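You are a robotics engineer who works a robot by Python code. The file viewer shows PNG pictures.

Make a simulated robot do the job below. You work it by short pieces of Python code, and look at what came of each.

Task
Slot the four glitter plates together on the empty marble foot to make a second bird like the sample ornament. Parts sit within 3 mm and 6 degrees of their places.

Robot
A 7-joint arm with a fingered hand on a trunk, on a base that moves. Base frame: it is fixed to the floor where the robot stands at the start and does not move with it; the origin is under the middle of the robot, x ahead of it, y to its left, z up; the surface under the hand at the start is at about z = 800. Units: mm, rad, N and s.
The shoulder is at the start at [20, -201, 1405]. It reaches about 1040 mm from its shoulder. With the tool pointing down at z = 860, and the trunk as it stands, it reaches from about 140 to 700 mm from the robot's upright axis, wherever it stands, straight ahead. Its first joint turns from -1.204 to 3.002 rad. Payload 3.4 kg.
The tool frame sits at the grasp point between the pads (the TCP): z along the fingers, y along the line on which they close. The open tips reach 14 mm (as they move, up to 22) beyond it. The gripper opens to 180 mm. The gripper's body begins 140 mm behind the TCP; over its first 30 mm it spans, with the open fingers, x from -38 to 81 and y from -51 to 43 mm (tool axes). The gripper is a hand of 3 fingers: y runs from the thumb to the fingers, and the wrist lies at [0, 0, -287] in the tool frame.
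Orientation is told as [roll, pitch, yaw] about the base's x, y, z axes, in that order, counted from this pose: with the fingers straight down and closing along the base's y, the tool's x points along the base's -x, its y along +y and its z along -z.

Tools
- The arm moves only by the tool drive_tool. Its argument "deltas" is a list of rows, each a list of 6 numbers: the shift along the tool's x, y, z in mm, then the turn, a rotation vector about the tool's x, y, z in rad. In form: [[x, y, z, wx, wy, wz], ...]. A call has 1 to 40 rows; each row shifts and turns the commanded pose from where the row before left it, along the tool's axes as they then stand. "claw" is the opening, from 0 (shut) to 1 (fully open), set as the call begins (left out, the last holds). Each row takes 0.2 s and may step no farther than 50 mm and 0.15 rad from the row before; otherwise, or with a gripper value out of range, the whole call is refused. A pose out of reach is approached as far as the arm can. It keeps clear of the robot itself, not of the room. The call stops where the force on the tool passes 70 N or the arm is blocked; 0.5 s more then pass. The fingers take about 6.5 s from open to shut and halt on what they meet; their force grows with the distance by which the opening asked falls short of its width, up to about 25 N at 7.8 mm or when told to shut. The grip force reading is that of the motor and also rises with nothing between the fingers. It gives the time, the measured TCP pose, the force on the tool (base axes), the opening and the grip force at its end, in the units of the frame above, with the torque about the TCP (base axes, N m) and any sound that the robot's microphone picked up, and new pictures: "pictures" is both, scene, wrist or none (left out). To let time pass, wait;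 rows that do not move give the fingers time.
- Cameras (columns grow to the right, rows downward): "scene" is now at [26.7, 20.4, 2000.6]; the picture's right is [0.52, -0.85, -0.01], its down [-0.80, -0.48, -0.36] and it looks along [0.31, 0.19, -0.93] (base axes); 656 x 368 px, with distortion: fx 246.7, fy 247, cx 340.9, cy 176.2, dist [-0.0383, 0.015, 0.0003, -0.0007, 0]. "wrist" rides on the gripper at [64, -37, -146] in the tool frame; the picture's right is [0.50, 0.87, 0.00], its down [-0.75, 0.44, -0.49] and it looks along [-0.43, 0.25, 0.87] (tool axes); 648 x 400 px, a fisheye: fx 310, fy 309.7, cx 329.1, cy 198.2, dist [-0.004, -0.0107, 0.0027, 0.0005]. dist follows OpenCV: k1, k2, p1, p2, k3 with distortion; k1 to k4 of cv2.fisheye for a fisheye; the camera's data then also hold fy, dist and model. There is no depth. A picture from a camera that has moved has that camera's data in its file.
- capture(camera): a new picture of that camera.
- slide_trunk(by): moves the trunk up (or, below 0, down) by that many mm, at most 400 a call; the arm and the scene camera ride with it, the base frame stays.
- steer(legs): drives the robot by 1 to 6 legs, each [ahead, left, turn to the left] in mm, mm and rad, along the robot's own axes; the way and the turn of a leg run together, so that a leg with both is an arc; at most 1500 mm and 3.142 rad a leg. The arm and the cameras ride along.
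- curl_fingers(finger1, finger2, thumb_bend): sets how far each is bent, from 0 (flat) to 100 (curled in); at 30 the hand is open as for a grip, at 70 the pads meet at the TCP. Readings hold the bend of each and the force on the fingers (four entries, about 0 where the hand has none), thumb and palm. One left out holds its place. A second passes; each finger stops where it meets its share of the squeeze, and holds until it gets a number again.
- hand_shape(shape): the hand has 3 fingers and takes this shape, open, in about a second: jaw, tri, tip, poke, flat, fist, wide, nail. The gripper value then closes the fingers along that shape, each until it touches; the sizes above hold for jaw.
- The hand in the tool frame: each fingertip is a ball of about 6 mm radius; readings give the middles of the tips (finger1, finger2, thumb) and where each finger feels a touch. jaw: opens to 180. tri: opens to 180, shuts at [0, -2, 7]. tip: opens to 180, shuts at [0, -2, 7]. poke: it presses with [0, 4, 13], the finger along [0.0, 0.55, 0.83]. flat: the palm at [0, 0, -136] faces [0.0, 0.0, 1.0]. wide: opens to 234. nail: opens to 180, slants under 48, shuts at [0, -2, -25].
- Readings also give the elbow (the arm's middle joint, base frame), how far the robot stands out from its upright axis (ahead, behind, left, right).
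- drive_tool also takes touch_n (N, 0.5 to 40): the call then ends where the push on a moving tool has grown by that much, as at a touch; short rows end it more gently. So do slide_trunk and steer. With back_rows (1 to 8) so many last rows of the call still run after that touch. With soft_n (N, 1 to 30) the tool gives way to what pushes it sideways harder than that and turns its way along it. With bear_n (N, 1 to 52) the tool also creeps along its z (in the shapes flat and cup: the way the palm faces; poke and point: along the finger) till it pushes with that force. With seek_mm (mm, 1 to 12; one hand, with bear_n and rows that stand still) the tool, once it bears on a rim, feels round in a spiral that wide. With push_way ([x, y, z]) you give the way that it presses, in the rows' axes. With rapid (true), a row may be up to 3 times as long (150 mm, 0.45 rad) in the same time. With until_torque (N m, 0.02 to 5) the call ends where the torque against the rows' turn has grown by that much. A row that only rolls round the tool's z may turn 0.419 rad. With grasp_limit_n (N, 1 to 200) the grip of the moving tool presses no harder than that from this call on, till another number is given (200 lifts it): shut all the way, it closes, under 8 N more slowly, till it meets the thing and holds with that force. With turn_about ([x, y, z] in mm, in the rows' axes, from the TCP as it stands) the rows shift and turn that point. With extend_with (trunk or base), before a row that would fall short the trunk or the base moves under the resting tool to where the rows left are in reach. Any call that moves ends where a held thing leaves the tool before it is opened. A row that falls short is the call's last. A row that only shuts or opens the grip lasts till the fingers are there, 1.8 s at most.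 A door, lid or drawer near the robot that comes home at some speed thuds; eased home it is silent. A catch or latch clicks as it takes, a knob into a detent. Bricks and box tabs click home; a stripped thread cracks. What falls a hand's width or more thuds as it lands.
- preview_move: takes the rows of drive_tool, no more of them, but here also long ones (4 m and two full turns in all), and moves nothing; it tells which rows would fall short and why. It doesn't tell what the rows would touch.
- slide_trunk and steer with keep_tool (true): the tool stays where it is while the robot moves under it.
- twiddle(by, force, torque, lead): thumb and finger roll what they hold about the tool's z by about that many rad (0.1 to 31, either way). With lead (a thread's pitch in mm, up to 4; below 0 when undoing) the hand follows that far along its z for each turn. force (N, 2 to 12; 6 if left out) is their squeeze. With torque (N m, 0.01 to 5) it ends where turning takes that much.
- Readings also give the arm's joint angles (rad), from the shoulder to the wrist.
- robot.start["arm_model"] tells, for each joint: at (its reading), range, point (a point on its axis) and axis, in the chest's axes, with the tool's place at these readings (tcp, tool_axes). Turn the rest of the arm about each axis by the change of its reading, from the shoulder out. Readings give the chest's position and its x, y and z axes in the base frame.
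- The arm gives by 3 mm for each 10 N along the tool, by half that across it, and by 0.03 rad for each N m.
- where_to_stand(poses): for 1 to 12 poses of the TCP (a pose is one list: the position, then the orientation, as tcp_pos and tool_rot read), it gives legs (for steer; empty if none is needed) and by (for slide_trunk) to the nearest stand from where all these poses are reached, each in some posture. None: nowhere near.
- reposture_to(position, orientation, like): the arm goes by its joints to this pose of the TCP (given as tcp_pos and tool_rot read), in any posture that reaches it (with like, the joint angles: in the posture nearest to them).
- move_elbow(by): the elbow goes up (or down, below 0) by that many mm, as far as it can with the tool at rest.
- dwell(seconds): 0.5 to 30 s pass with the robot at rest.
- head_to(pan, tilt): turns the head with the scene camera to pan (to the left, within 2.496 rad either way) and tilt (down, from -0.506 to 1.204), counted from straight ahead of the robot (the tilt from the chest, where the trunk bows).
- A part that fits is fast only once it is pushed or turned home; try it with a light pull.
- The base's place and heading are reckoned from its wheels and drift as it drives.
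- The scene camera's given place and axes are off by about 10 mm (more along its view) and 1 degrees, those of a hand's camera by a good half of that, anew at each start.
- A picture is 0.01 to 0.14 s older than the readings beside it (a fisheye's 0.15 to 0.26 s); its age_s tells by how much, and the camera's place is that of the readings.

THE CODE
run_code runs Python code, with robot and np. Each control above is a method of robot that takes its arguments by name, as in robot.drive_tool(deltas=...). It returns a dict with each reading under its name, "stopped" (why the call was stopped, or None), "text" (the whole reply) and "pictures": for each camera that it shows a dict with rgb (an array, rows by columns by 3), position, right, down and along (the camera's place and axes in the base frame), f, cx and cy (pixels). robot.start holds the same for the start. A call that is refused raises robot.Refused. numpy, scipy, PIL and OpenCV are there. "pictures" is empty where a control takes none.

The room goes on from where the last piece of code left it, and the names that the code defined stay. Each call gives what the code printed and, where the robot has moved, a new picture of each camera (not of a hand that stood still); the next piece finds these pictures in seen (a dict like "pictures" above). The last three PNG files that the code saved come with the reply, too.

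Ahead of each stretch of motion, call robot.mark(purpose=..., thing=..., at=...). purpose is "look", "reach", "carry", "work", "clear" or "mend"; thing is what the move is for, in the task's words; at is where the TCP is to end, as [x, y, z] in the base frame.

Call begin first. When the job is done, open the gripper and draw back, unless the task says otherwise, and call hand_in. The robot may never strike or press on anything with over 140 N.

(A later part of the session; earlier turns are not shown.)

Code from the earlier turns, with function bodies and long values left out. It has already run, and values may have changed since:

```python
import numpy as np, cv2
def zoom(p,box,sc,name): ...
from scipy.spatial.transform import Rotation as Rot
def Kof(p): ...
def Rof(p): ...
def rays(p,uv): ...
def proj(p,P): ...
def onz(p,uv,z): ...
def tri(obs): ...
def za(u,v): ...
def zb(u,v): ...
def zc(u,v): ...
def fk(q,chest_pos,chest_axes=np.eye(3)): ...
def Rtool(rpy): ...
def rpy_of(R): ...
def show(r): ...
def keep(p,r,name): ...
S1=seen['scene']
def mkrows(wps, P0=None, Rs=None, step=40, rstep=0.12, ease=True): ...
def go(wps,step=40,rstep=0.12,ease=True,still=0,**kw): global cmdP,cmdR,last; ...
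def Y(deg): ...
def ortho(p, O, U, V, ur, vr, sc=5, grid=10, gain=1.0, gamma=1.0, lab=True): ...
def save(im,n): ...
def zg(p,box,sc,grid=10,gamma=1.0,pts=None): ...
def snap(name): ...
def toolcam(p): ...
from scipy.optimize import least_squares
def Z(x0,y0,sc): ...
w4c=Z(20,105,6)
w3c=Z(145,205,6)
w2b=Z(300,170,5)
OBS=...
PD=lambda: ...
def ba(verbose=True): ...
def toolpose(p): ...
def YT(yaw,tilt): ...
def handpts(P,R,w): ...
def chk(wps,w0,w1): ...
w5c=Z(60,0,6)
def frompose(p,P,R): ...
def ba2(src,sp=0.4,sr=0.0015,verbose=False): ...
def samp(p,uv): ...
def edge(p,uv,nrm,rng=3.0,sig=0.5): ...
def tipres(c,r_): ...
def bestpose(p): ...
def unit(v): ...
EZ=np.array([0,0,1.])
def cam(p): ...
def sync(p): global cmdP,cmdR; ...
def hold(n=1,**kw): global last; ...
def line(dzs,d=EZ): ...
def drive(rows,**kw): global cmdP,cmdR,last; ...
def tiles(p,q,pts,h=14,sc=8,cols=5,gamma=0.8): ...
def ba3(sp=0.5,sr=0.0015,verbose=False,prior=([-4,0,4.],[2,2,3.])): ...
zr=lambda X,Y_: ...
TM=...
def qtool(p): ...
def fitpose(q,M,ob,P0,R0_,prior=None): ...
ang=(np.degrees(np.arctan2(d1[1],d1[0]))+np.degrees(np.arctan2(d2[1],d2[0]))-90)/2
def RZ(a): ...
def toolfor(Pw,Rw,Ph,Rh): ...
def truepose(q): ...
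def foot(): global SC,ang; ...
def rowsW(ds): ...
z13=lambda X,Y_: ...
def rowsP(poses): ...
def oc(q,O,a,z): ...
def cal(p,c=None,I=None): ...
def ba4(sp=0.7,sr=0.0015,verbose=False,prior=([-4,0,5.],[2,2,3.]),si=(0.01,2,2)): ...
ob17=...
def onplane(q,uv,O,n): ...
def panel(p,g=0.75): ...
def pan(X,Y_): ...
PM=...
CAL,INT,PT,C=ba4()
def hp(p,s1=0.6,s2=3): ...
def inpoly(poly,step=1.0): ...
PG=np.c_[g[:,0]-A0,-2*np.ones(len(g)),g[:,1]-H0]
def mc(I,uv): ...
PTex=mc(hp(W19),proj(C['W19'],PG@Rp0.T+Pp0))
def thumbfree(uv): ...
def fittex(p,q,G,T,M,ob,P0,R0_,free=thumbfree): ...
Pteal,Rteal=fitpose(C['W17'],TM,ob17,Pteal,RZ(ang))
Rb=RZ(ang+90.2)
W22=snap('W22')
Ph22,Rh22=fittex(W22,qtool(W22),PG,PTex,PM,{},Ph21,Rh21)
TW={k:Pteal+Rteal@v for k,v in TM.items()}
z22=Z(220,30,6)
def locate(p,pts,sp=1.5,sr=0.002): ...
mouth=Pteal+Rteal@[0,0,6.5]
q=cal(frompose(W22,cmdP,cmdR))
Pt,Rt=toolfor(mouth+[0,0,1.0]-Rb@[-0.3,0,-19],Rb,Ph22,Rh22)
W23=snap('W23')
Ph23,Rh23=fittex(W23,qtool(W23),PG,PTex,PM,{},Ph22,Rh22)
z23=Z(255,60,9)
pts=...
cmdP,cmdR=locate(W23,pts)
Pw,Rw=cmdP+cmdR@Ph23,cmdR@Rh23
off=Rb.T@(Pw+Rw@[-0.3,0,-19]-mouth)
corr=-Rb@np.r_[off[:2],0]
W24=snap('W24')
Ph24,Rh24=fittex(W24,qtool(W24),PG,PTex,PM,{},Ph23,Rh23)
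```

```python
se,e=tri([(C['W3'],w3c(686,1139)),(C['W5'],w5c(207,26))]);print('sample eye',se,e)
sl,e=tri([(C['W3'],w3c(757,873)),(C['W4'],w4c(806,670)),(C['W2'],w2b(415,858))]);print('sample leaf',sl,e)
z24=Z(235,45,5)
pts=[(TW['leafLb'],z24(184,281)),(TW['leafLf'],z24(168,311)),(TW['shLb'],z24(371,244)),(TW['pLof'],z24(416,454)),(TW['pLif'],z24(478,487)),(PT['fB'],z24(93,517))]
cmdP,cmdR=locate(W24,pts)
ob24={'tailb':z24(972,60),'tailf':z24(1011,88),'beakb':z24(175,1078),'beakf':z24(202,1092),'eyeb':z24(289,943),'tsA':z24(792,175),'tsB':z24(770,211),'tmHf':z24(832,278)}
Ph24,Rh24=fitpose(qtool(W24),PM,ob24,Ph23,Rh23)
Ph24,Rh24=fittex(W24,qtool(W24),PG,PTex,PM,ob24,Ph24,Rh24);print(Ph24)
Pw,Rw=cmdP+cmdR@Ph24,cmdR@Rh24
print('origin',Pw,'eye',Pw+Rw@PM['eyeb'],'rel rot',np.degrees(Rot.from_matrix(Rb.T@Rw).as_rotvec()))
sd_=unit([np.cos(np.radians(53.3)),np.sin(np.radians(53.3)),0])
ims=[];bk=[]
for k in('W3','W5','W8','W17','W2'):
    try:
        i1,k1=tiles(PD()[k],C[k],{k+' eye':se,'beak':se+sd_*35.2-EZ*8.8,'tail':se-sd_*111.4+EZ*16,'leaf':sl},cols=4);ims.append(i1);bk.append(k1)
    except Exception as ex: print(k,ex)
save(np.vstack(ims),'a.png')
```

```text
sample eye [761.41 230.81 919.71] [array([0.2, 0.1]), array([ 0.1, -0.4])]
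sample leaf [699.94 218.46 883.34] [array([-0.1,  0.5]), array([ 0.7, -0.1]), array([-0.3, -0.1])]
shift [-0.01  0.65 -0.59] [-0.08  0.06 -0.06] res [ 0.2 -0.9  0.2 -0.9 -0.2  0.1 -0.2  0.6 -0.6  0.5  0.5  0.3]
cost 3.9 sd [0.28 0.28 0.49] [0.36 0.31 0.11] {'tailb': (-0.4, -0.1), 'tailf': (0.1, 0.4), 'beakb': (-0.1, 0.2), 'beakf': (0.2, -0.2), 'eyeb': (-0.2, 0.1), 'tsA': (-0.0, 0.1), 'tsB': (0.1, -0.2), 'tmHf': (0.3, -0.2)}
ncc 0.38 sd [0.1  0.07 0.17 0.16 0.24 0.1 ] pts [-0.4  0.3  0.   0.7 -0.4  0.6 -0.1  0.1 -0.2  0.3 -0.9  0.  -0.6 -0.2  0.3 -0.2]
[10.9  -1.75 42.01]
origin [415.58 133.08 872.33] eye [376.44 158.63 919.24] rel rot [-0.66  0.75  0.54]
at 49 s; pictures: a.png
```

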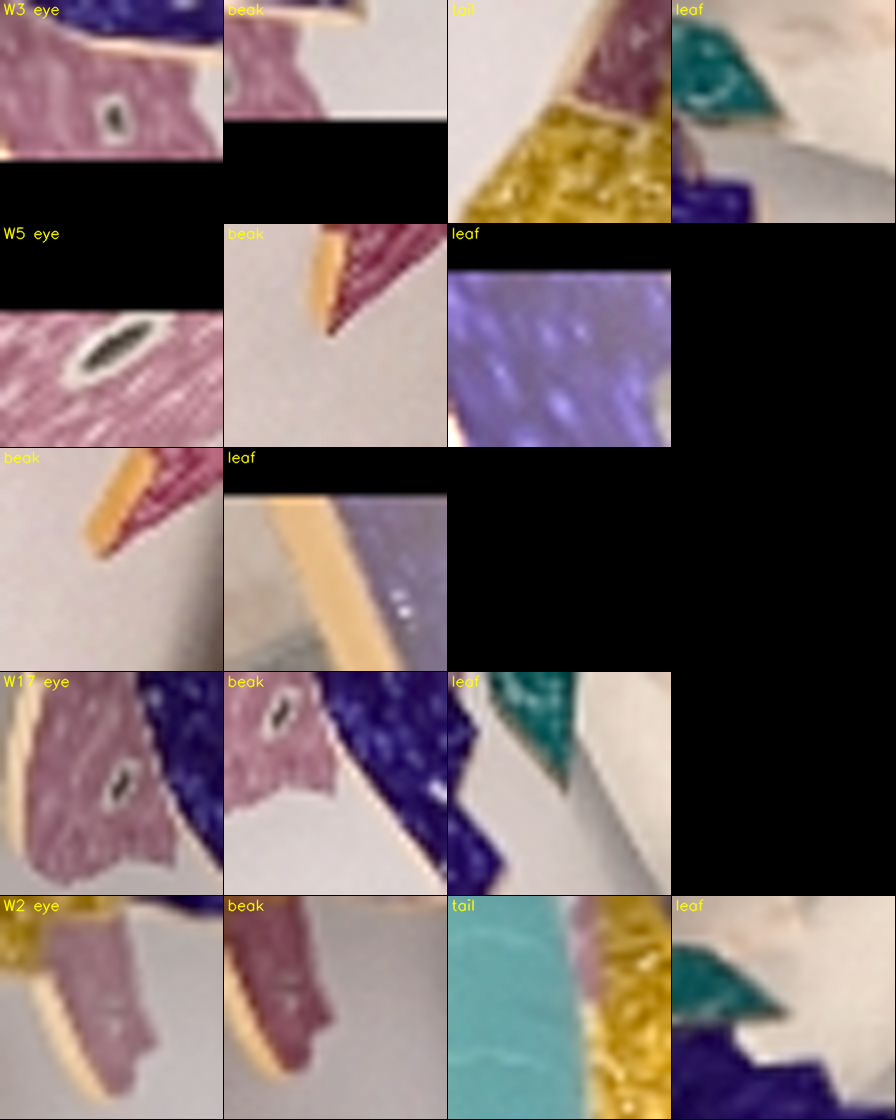

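```python
T=224
print('eye',tri([(C['W3'],bk[0](114,119)),(C['W5'],bk[1](116,346-T)),(C['W17'],bk[3](121,788-3*T))]))
print('beak',tri([(C['W5'],bk[1](329,337-T)),(C['W8'],bk[2](104,559-2*T)),(C['W17'],bk[3](335,796-3*T)),(C['W2'],bk[4](335,1020-4*T))]),'ours',Pw+Rw@PM['beakb'])
print('leaf',tri([(C['W3'],bk[0](783,119)),(C['W4'],w4c(806,670)),(C['W17'],bk[3](568,795-3*T)),(C['W2'],bk[4](789,1014-4*T))]))
robot.mark(purpose='work',thing='pink glitter plate',at=[float(x) for x in cmdP-[0,0,1]])
r=drive(rowsW([[0,0,0]]*2+[[0,0,-1.5]]*3+[[0,0,0]]*2),grasp_limit_n=16)
W25=snap('W25'); print(bestpose(W25)[0])
save(zg(W25,(235,45,445,270),5,gamma=0.75),'a.png')
```

```text
eye (array([761.17, 230.81, 919.83]), [array([0.3, 0. ]), array([ 0.2, -0.2]), array([-0.2, -0.1])])
beak (array([783.13, 259.02, 911.78]), [array([-0.1,  0.1]), array([0.1, 0.7]), array([-0.4, -0.3]), array([ 0. , -0.1])]) ours [346.53 176.97 910.18]
leaf (array([699.97, 218.59, 883.51]), [array([0.3, 0.3]), array([0.7, 0.1]), array([-0.7, -0.7]), array([ 0.2, -0.1])])
{'stopped': None, 't': 50.9, 'tcp_pos': [408.3, 134.8, 911.0], 'tool_rot': [0.029, -0.046, 2.604], 'force': [0.2, 0.3, 1.4], 'torque': [0.0, 0.03, -0.04], 'grip_width': 1.6, 'finger_force': 4.4, 'finger forces': [2.3, 2.1, 0.0, 0.0, 4.7, 0.1], 'fingertips': [[9.4, 7.4, 7.8], [-12.0, 6.1, 7.5], [1.1, -5.8, 5.8]], 'joint angles': [1.358, 0.073, -2.007, 2.089, 1.194, -1.276, -2.065], 'chest position': [125.6, -3.6, 1403.9]}
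{'mean force': [-0.09, 0.28, 1.52], 'touch': [[9.9, 2.0, 6.9], [-10.0, 2.3, 5.2], [0.3, -1.7, 6.2]], "joints allow a turn about the tool's z of": [5.585, -1.047]}
[407.98 135.83 911.26]
at 51 s; pictures: scene, wrist, a.png
```

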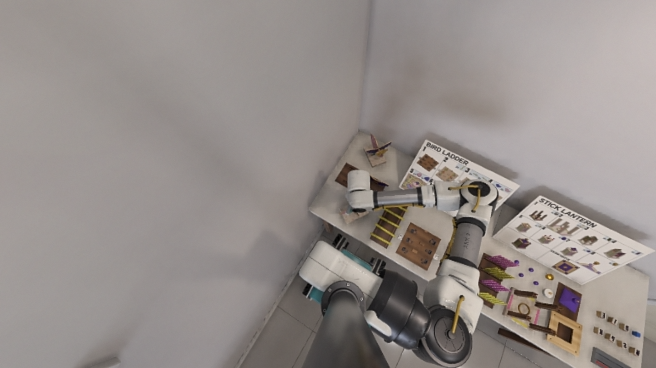

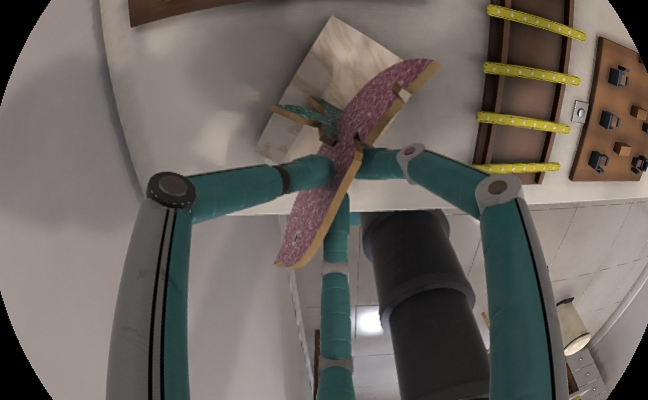

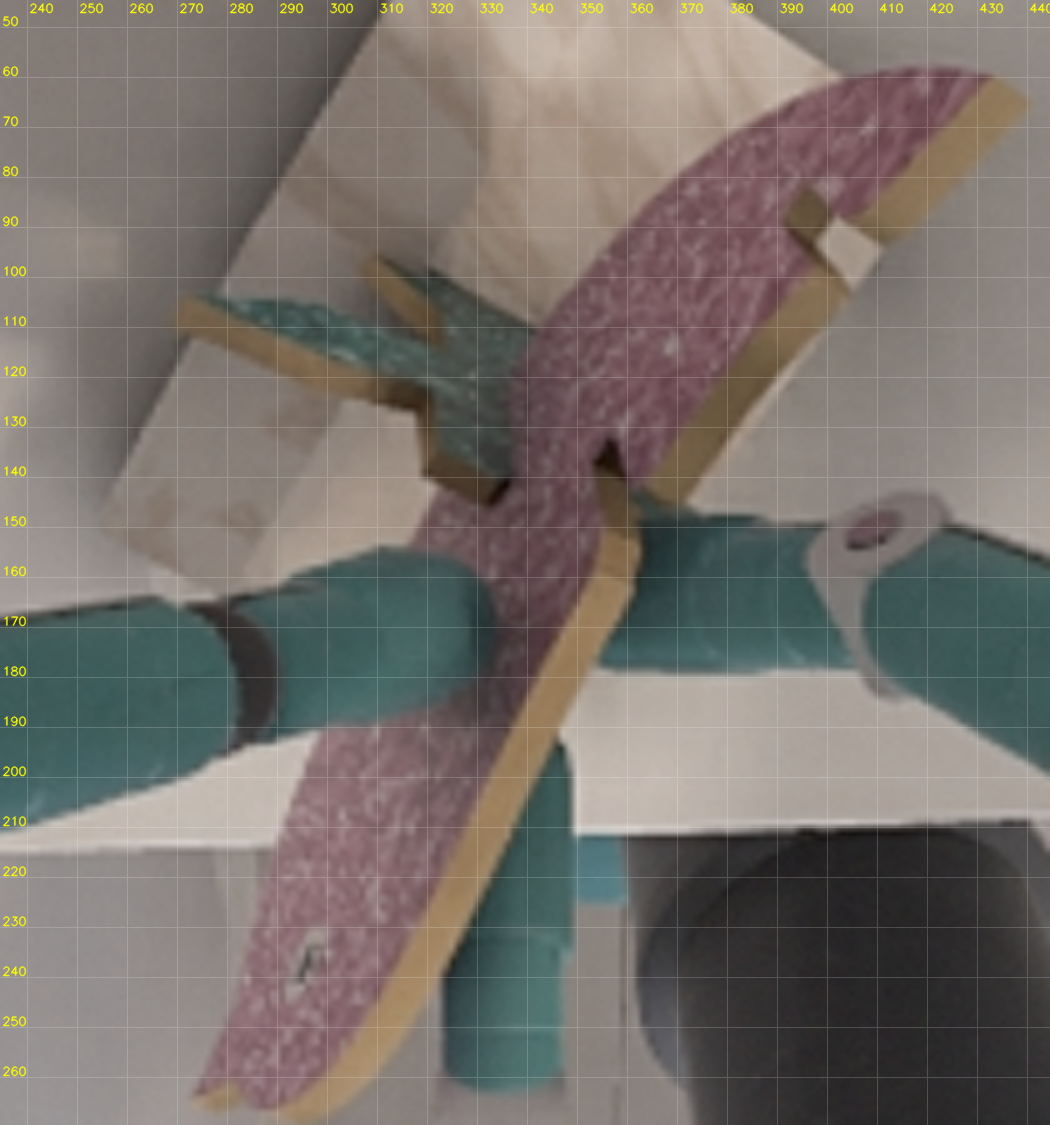

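```python
sync(W25)
robot.mark(purpose='clear',thing='pink glitter plate',at=[float(x) for x in cmdP+[0,0,58]])
sh=cmdR[:,1]*1.0
r=drive(rowsW([sh*0.5,sh,sh+[0,0,1],[0,0,6],[0,0,15],[0,0,22],[0,0,14]]),claw=0.18)
W26=snap('W26'); print(sync(W26))
save(zg(W26,(235,10,445,240),5,gamma=0.75),'a.png')
uw=unit(np.r_[(PT['wLf']-PT['wRf'])[:2],0]);Ow=np.r_[((PT['wLf']+PT['wRf'])/2)[:2],0];print(Ow,np.degrees(np.arctan2(uw[1],uw[0])),PT['wLf'],PT['wRf'])
ims=[ortho(C[k],Ow,uw,EZ,(-75,75),(798,880),4.7,gamma=.6) for k in('W3','W2','W17','W4')]
save(np.vstack([np.hstack(ims[:2]),np.hstack(ims[2:])]),'b.png')
```

```text
{'stopped': None, 't': 52.9, 'tcp_pos': [406.0, 133.8, 970.4], 'tool_rot': [0.029, -0.046, 2.604], 'force': [0.7, 0.7, 0.1], 'torque': [0.01, -0.01, -0.01], 'grip_width': 31.6, 'finger_force': 0.0, 'finger forces': [0.0, 0.1, 0.0, 0.0, 0.0, 0.0], 'fingertips': [[18.7, 11.8, 7.6], [-19.0, 10.6, 7.0], [-0.5, -21.6, 8.4]], 'joint angles': [1.443, 0.093, -1.915, 2.178, 1.302, -1.333, -2.042], 'chest position': [125.8, -3.6, 1403.9]}
{"joints allow a turn about the tool's z of": [5.236, -1.047]}
(array([405.6 , 134.64, 969.79]), array([  1.57,  -2.62, 149.08]))
[601.31 113.72   0.  ] 91.02441747753575 [600.1  181.71 867.55] [602.53  45.72 867.93]
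at 53 s; pictures: scene, wrist, a.png, b.png
```

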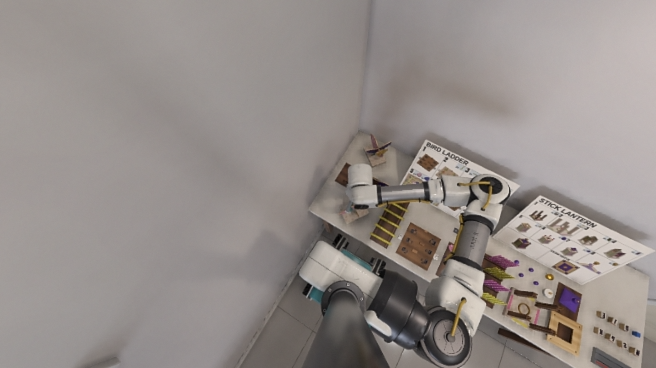

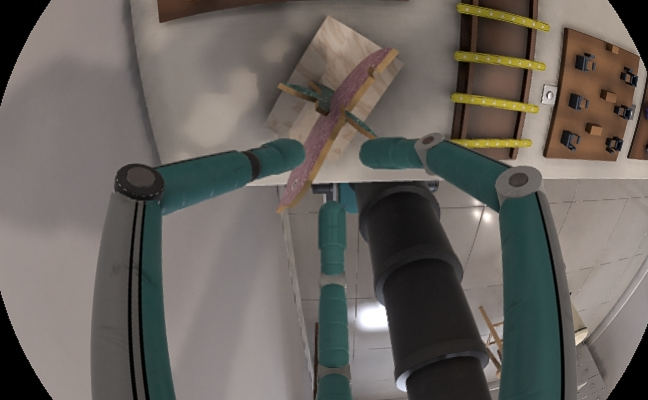

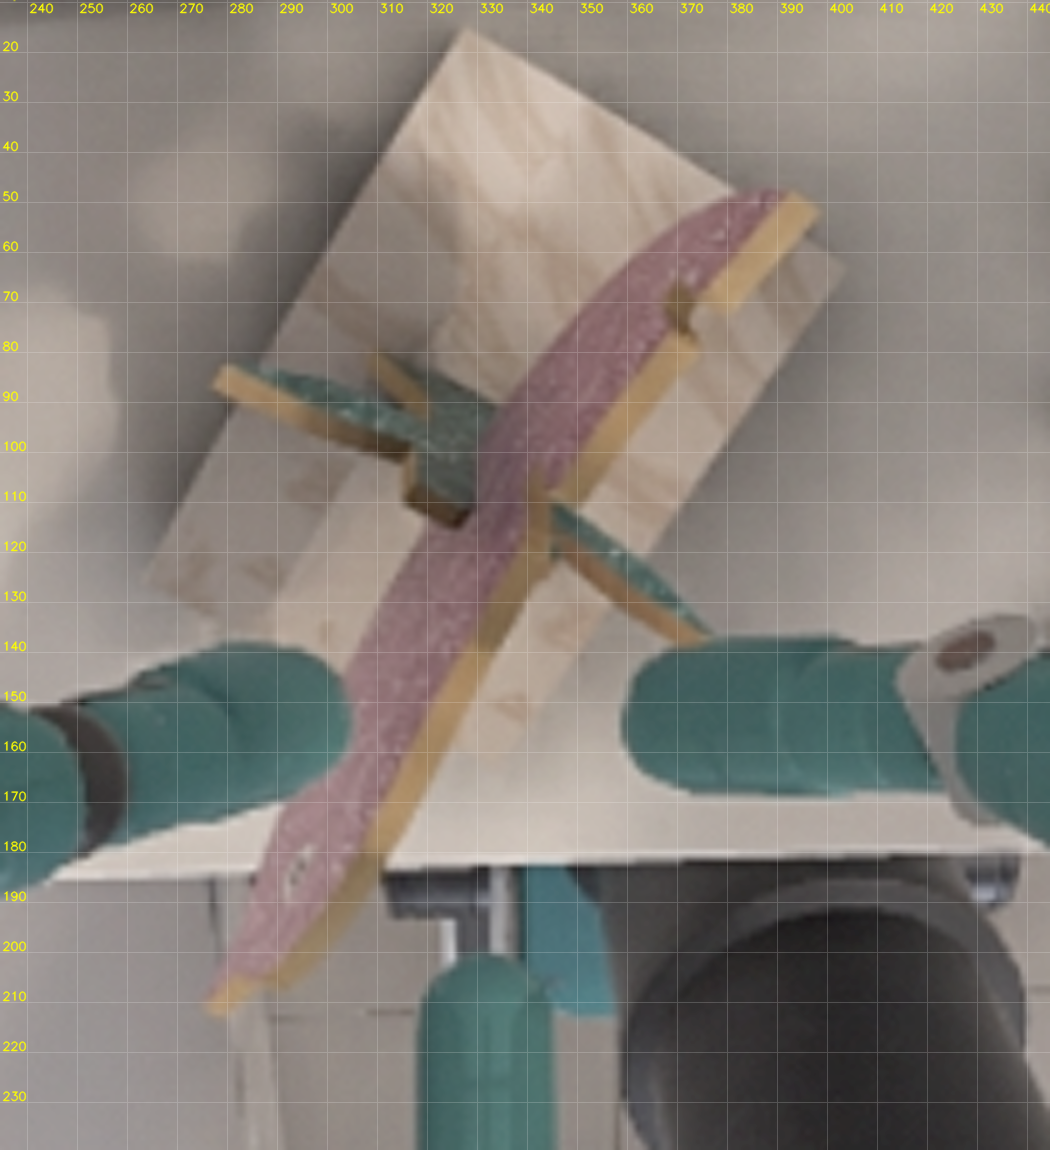

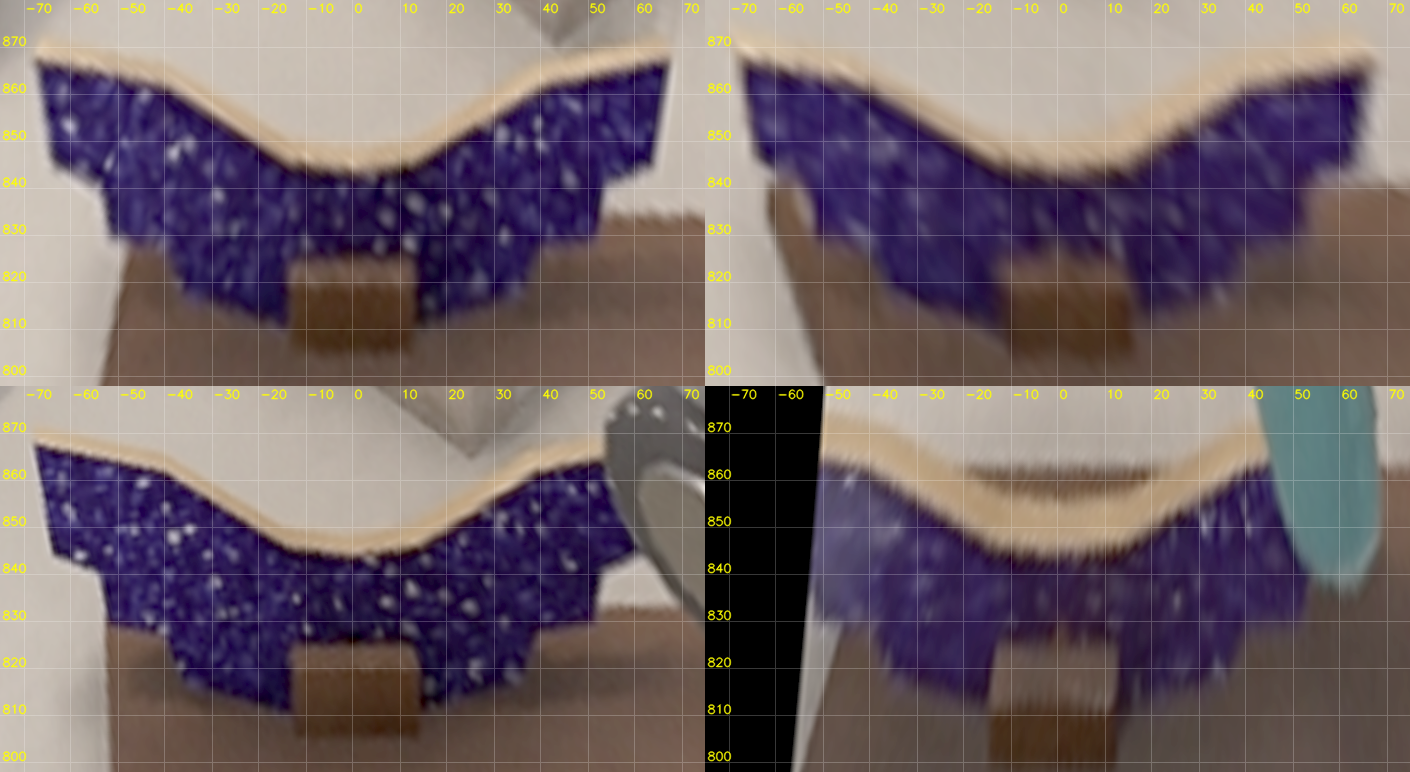

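```python
z26=Z(235,10,5)
for k,v in {'fA':(467,26),'fD':(847,267),'fB':(141,584)}.items(): OBS[k]['W26']=z26(*v)
CAL,INT,PT,C=ba4();foot()
Pteal,Rteal=fitpose(C['W17'],TM,ob17,Pteal,RZ(ang));TW={k:Pteal+Rteal@v for k,v in TM.items()}
ob26={'tailb':z26(795,190),'tailf':z26(823,210),'beakb':z26(201,1005),'beakf':z26(222,1019),'eyeb':z26(296,873),'tsA':z26(679,280),'tsB':z26(662,303),'tmHf':z26(700,346)}
Pb,Rbb=fitpose(C['W26'],PM,ob26,Pw,Rw);print(Pb,np.degrees(Rot.from_matrix(Rb.T@Rbb).as_rotvec()))
Pb,Rbb=fittex(W26,C['W26'],PG,PTex,PM,ob26,Pb,Rbb,free=lambda uv:~((uv[:,0]<308)&(uv[:,1]>135)&(uv[:,1]<175)));print(Pb,np.degrees(Rot.from_matrix(Rb.T@Rbb).as_rotvec()))
cmdP,cmdR=truepose(C['W26'])
uw=unit(np.r_[(PT['wLf']-PT['wRf'])[:2],0]);yw=np.degrees(np.arctan2(uw[1],uw[0]));Rw0=RZ(yw);Pw0=(PT['wLf']+PT['wRf'])/2-2*Rw0[:,1]
Gw=Pw0+Rw0@[-37,0.3,-24.5+7];Rg=Y(yw+60);print(Pw0,Gw)
wps=[([500,100,965],Rg),(Gw+[-8,2,70],Rg),(Gw+[0,0,38],Rg)]
print(robot.preview_move(deltas=mkrows(wps+[(Gw,Rg)]))['text'])
robot.mark(purpose='reach',thing='purple glitter plate',at=[float(x) for x in Gw])
r=go(wps,step=32,grasp_limit_n=22)
W27=snap('W27'); print(sync(W27))
save(zg(W27,(130,50,430,200),4.5,gamma=0.7),'a.png')
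```

```text
cost 174.6 cal [-5.29  1.25  6.48] [-0.11  0.35  0.32] int [ 0.08  0.67 -1.04] sd [0.56 0.56 2.36] [0.14 0.88 0.76]
foot [415.32 132.22 823.85] 57.85540499202219 [343.03 129.96 825.29]
cost 1.8 sd [0.06 0.16 0.33] [0.16 0.16 0.12] {'leafRb': (0.2, 0.2), 'leafRf': (-0.2, 0.1), 'leafLb': (0.0, 0.1), 'leafLf': (0.0, 0.1), 'shRb': (0.0, -0.1), 'shRf': (-0.0, -0.0), 'pRib': (-0.0, -0.3), 'pRif': (0.1, -0.2), 'pLob': (-0.1, 0.1), 'pLof': (0.0, 0.2), 'pRof': (-0.1, -0.1)}
cost 6.9 sd [0.53 0.39 0.88] [0.53 0.44 0.14] {'tailb': (-0.6, 0.1), 'tailf': (-0.1, 0.3), 'beakb': (-0.4, 0.5), 'beakf': (-0.0, -0.3), 'eyeb': (0.3, -0.0), 'tsA': (0.1, -0.5), 'tsB': (0.2, -0.0), 'tmHf': (0.4, -0.1)}
[414.71 133.84 872.56] [-1.44  2.08 -0.18]
ncc 0.15 sd [0.17 0.09 0.32 0.27 0.25 0.13] pts [-1.3 -0.1 -0.7  0.  -0.1  0.6  0.3 -0.1  0.3  0.1  0.3 -0.3  0.3  0.1 -0.1 -0.1]
[414.29 133.03 872.73] [-0.31  2.24 -0.12]
[603.23 113.13 867.86] [603.52  76.13 850.36]
every row is in reach
fingertips at the last pose, as now bent (base frame): [[616.0, 55.0, 845.0], [583.0, 74.0, 845.0], [616.0, 94.0, 844.0]]
{'stopped': None, 't': 55.1, 'tcp_pos': [604.6, 74.8, 888.7], 'tool_rot': [-0.001, 0.002, 2.632], 'force': [0.1, -0.2, 0.4], 'torque': [0.0, 0.05, 0.0], 'grip_width': 31.6, 'finger_force': 0.0, 'finger forces': [0.1, 0.1, 0.0, 0.0, 0.0, 0.0], 'fingertips': [[20.1, 12.1, 7.0], [-19.0, 10.6, 7.0], [-0.5, -21.6, 8.4]], 'joint angles': [1.386, 0.208, -1.969, 1.726, 1.3, -1.18, -2.592], 'chest position': [127.0, -3.9, 1403.8]}
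{"joints allow a turn about the tool's z of": [6.283, -0.349]}
(array([604.37,  75.64, 889.12]), array([ -0.06,   0.07, 150.78]))
at 55 s; pictures: scene, wrist, a.png
```

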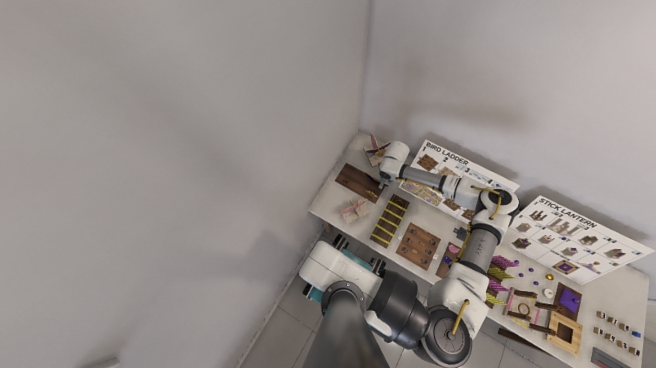

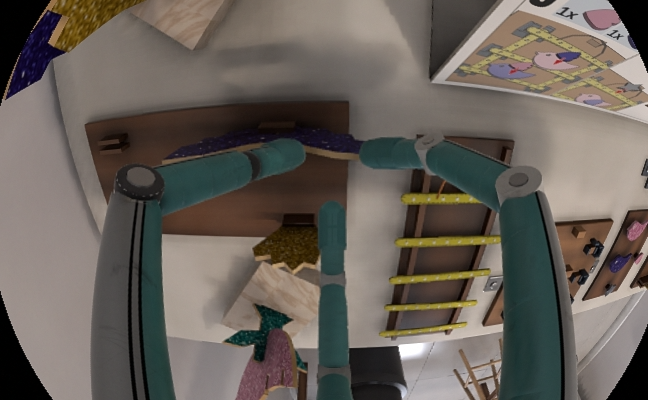

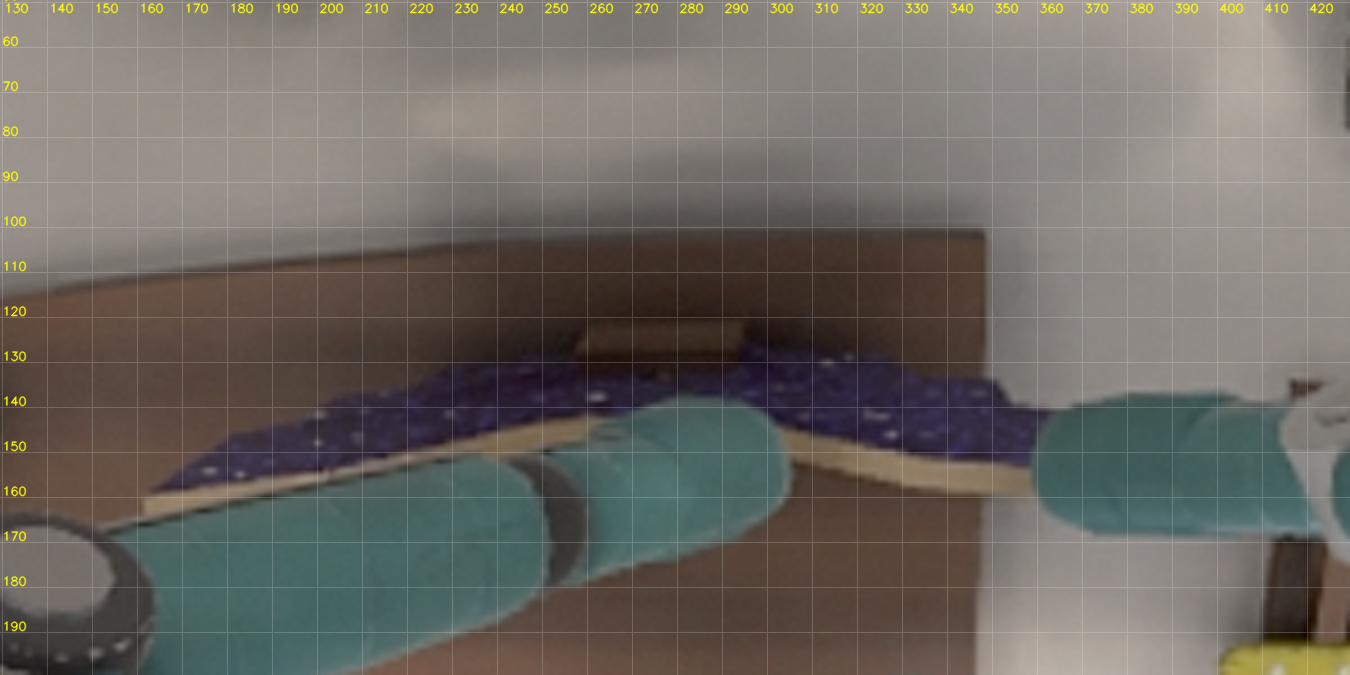

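```python
z27=Z(130,50,4.5)
WO=[(68,0),(64,-23.7),(54,-27.7),(52,-38.5),(40,-40),(36,-50.5),(14,-57),(4,-58.2),(2.2,-54),(2.2,-42)]
WO=[(0,-24),(14,-22.5),(40,-6)]+WO; WO=WO+[(-a,h) for a,h in WO[::-1]]
def overlay(p,q,box,sc,polys,gamma=0.7):
    im=zg(p,box,sc,gamma=gamma)
    for X in polys:
        uv=(proj(q,X)-box[:2]+.5)*sc
        for u,v in uv: cv2.circle(im,(int(u),int(v)),2,(255,40,40),-1)
    return im
def poly3(O,P,R,b): return np.array([(a,b,h) for a,h in O])@R.T+P
cmdP,cmdR=locate(W27,[(Pw0+Rw0@[68,-2,0],z27(143,495)),(Pw0+Rw0@[68,2,0],z27(143,515))])
Rg=Y(yw+60)
r=go([(Gw+[1.5,0,14],Rg),(Gw,Rg)],step=12,rstep=0.04)
W28=snap('W28'); print(bestpose(W28)[0])
r=robot.curl_fingers(finger1=67,finger2=74,thumb_bend=67);last=r;show(r);print(r['bend'])
W29=snap('W29')
save(np.vstack([overlay(p,cam(p),(115,110,420,220),4.5,[poly3(WO,Pw0,Rw0,-2)]) for p in(W27,W28,W29)]),'a.png')
```

```text
shift [-3.55  0.06  1.56] [0.02 0.   0.03] res [-0.7 -0.6  0.7  0.8]
{'stopped': None, 't': 56.5, 'tcp_pos': [607.7, 74.2, 850.1], 'tool_rot': [-0.002, 0.002, 2.632], 'force': [-1.1, 0.8, 0.4], 'torque': [0.0, 0.03, 0.0], 'grip_width': 31.6, 'finger_force': 0.1, 'finger forces': [0.1, 0.1, 0.0, 0.1, 0.1, 0.0], 'fingertips': [[20.1, 12.1, 7.0], [-19.0, 10.6, 7.0], [-0.5, -21.6, 8.4]], 'joint angles': [1.335, 0.178, -2.011, 1.644, 1.267, -1.124, -2.611], 'chest position': [126.9, -3.9, 1403.7]}
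{"joints allow a turn about the tool's z of": [6.283, -0.349]}
[607.24  75.19 850.01]
{'stopped': None, 't': 57.7, 'tcp_pos': [607.8, 74.1, 850.0], 'tool_rot': [-0.001, 0.004, 2.63], 'force': [1.5, 1.7, 0.0], 'torque': [0.0, 0.0, -0.02], 'grip_width': 8.4, 'finger_force': 10.3, 'finger forces': [3.9, 10.1, 0.0, 0.1, 6.4, 0.0], 'fingertips': [[11.9, 5.6, 7.1], [-3.8, 2.2, 2.4], [0.2, -14.2, 7.0]], 'joint angles': [1.333, 0.178, -2.011, 1.646, 1.265, -1.124, -2.609], 'chest position': [126.9, -3.7, 1403.7]}
{'mean force': [-0.19, 0.24, -0.27], 'touch': [[8.0, 7.6, 6.9], [-1.1, 0.5, 3.4], [-2.7, -12.0, 6.5]]}
[67.0, 71.0, 67.0]
at 58 s; pictures: scene, wrist, a.png
```

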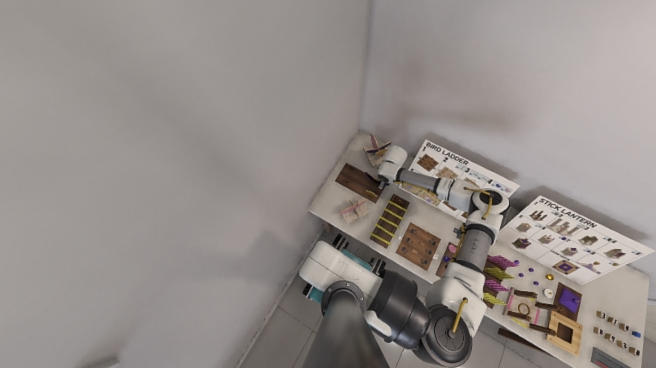

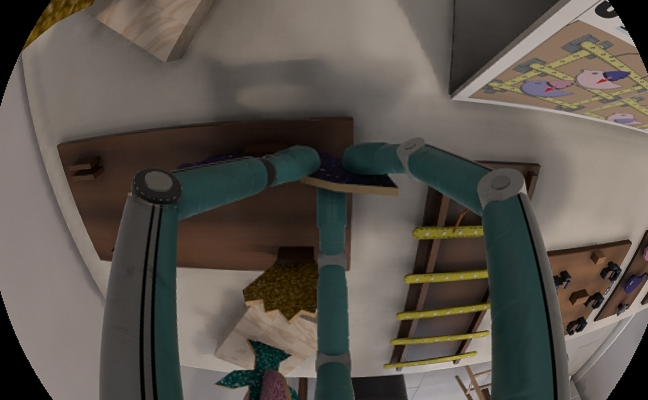

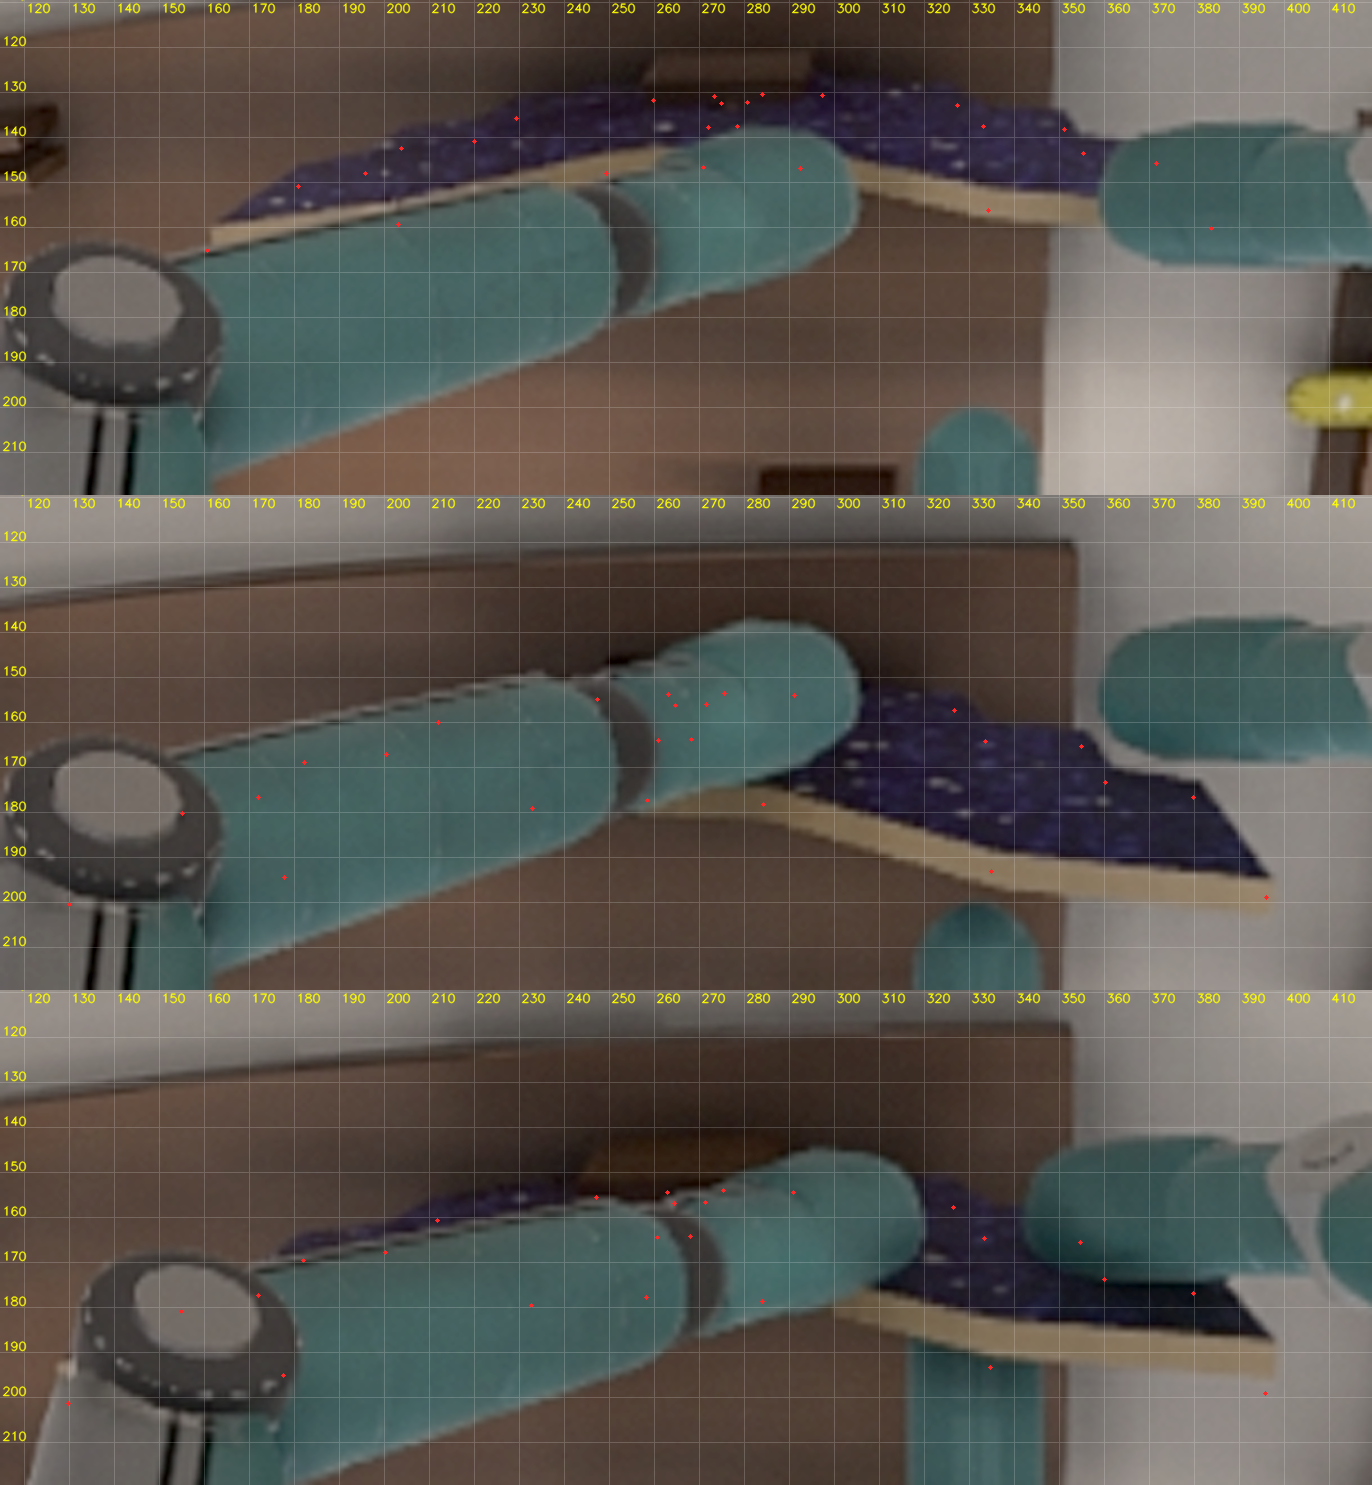

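```python
def shift(p1,p2,box):
    x0,y0,x1,y1=box;a=hp(p1)[y0:y1,x0:x1].astype(np.float32);b=hp(p2)[y0-8:y1+8,x0-8:x1+8].astype(np.float32)
    m=cv2.matchTemplate(cv2.resize(b,None,fx=4,fy=4),cv2.resize(a,None,fx=4,fy=4),cv2.TM_CCOEFF_NORMED);return np.array(cv2.minMaxLoc(m)[3])/4-8
for n,b in(('sign',(480,60,560,100)),('ladder',(395,265,470,320)),('rackR',(330,108,365,135)),('rackL',(45,135,110,185)),('sample foot',(140,30,200,70))): print(n,shift(W28,W29,b))
sync(W29)
robot.mark(purpose='carry',thing='purple glitter plate',at=[409,93,927])
r=drive(rowsW([[0,0,d] for d in(3,5,7,10,15,18,12)]))
W30=snap('W30'); print(sync(W30),r['bend'])
save(np.vstack([zg(p,(115,120,420,220),4.5,gamma=0.6) for p in(W29,W30)]),'a.png')
```

```text
sign [1.25 0.75]
ladder [0.5  2.25]
rackR [-1.  -2.5]
rackL [-1.5   1.25]
sample foot [-1.5  1. ]
{'stopped': None, 't': 59.8, 'tcp_pos': [606.2, 74.5, 919.0], 'tool_rot': [-0.001, 0.003, 2.63], 'force': [-0.4, 0.5, -0.2], 'torque': [-0.02, -0.01, 0.0], 'grip_width': 10.4, 'finger_force': 13.9, 'finger forces': [6.8, 14.0, 0.0, 0.0, 7.3, 0.1], 'fingertips': [[13.0, 6.8, 7.9], [-3.3, 2.0, 2.9], [0.5, -13.4, 8.7]], 'joint angles': [1.433, 0.222, -1.943, 1.768, 1.34, -1.211, -2.587], 'chest position': [126.9, -3.9, 1403.7]}
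{'touch': [[9.8, 10.5, 5.6], [-0.4, -1.0, 4.1], [-3.0, -12.4, 4.0]], "joints allow a turn about the tool's z of": [6.283, -0.349]}
(array([605.94,  74.93, 918.81]), array([ -0.14,   0.15, 150.72])) [66.0, 72.0, 67.0]
at 60 s; pictures: scene, wrist, a.png
```

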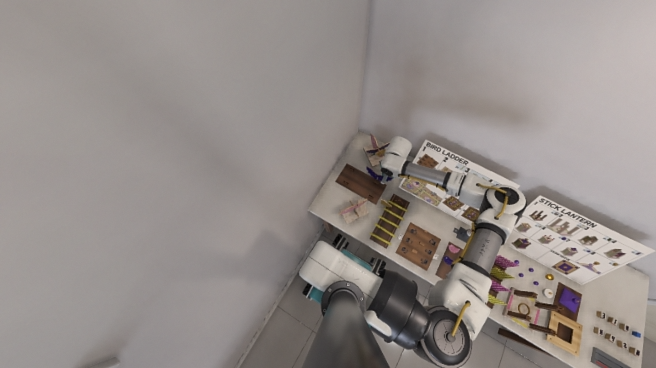

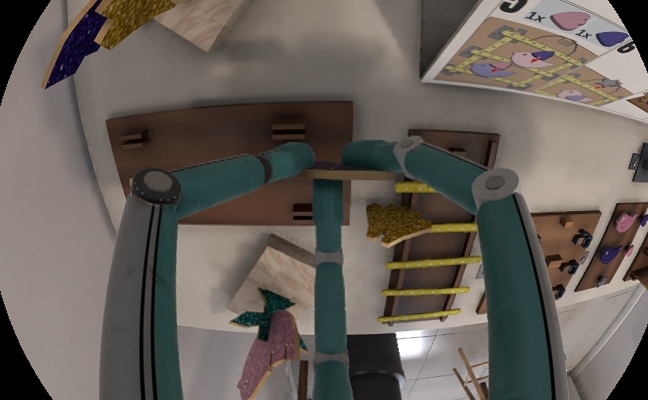

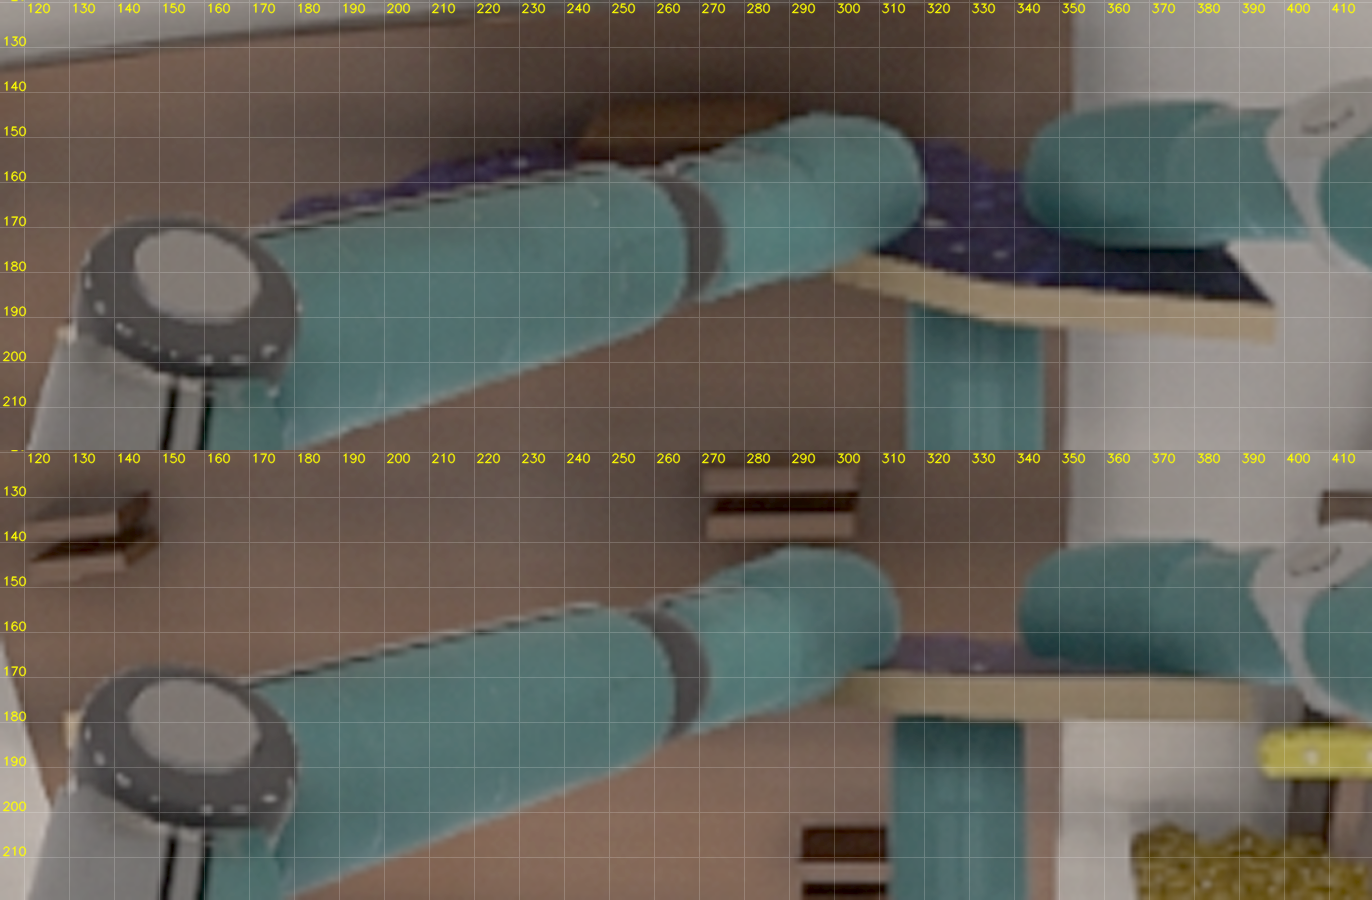

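```python
print(r['text'])
W30b=snap('W30b')
save(np.hstack([zg(p,(340,115,520,335),4,gamma=0.7) for p in(W30,W30b)]),'a.png')
save(np.hstack([zg(p,(325,150,425,255),7,gamma=0.8) for p in(S1,seen['scene'])]),'b.png')
save(np.hstack([ortho(q,[0,0,818],[0,-1,0],[1,0,0],(-130,110),(330,640),3,grid=20,gamma=0.7) for q in(cam(W27),cam(W30))]),'c.png')
```

```text
t: 59.8
tcp_pos: [606.2, 74.5, 919.0]
tool_rot: [-0.001, 0.003, 2.63]
force: [-0.4, 0.5, -0.2]
torque: [-0.02, -0.01, 0.0]
grip_width: 10.4
finger_force: 13.9
shape: fingers
bend: [66.0, 72.0, 67.0]
finger forces: [6.8, 14.0, 0.0, 0.0, 7.3, 0.1]
fingertips: [[13.0, 6.8, 7.9], [-3.3, 2.0, 2.9], [0.5, -13.4, 8.7]]
touch: [[9.8, 10.5, 5.6], [-0.4, -1.0, 4.1], [-3.0, -12.4, 4.0]]
joint angles: [1.433, 0.222, -1.943, 1.768, 1.34, -1.211, -2.587]
elbow: [523.0, -256.2, 1339.2]
joints allow a turn about the tool's z of: [6.283, -0.349]
trunk travel left (down, up): [-510.0, 32.0]
robot x, y, heading: [120.2, -1.4, -0.003]
stands out: [585.0, 275.0, 239.0, 326.0]
chest position: [126.9, -3.9, 1403.7]
chest axes: [[1.0, 0.0003, -0.0039], [-0.0003, 1.0, 0.0021], [0.0039, -0.0021, 1.0]]
head pan, tilt: [0.548, 1.201]
at 60 s; pictures: a.png, b.png, c.png
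```

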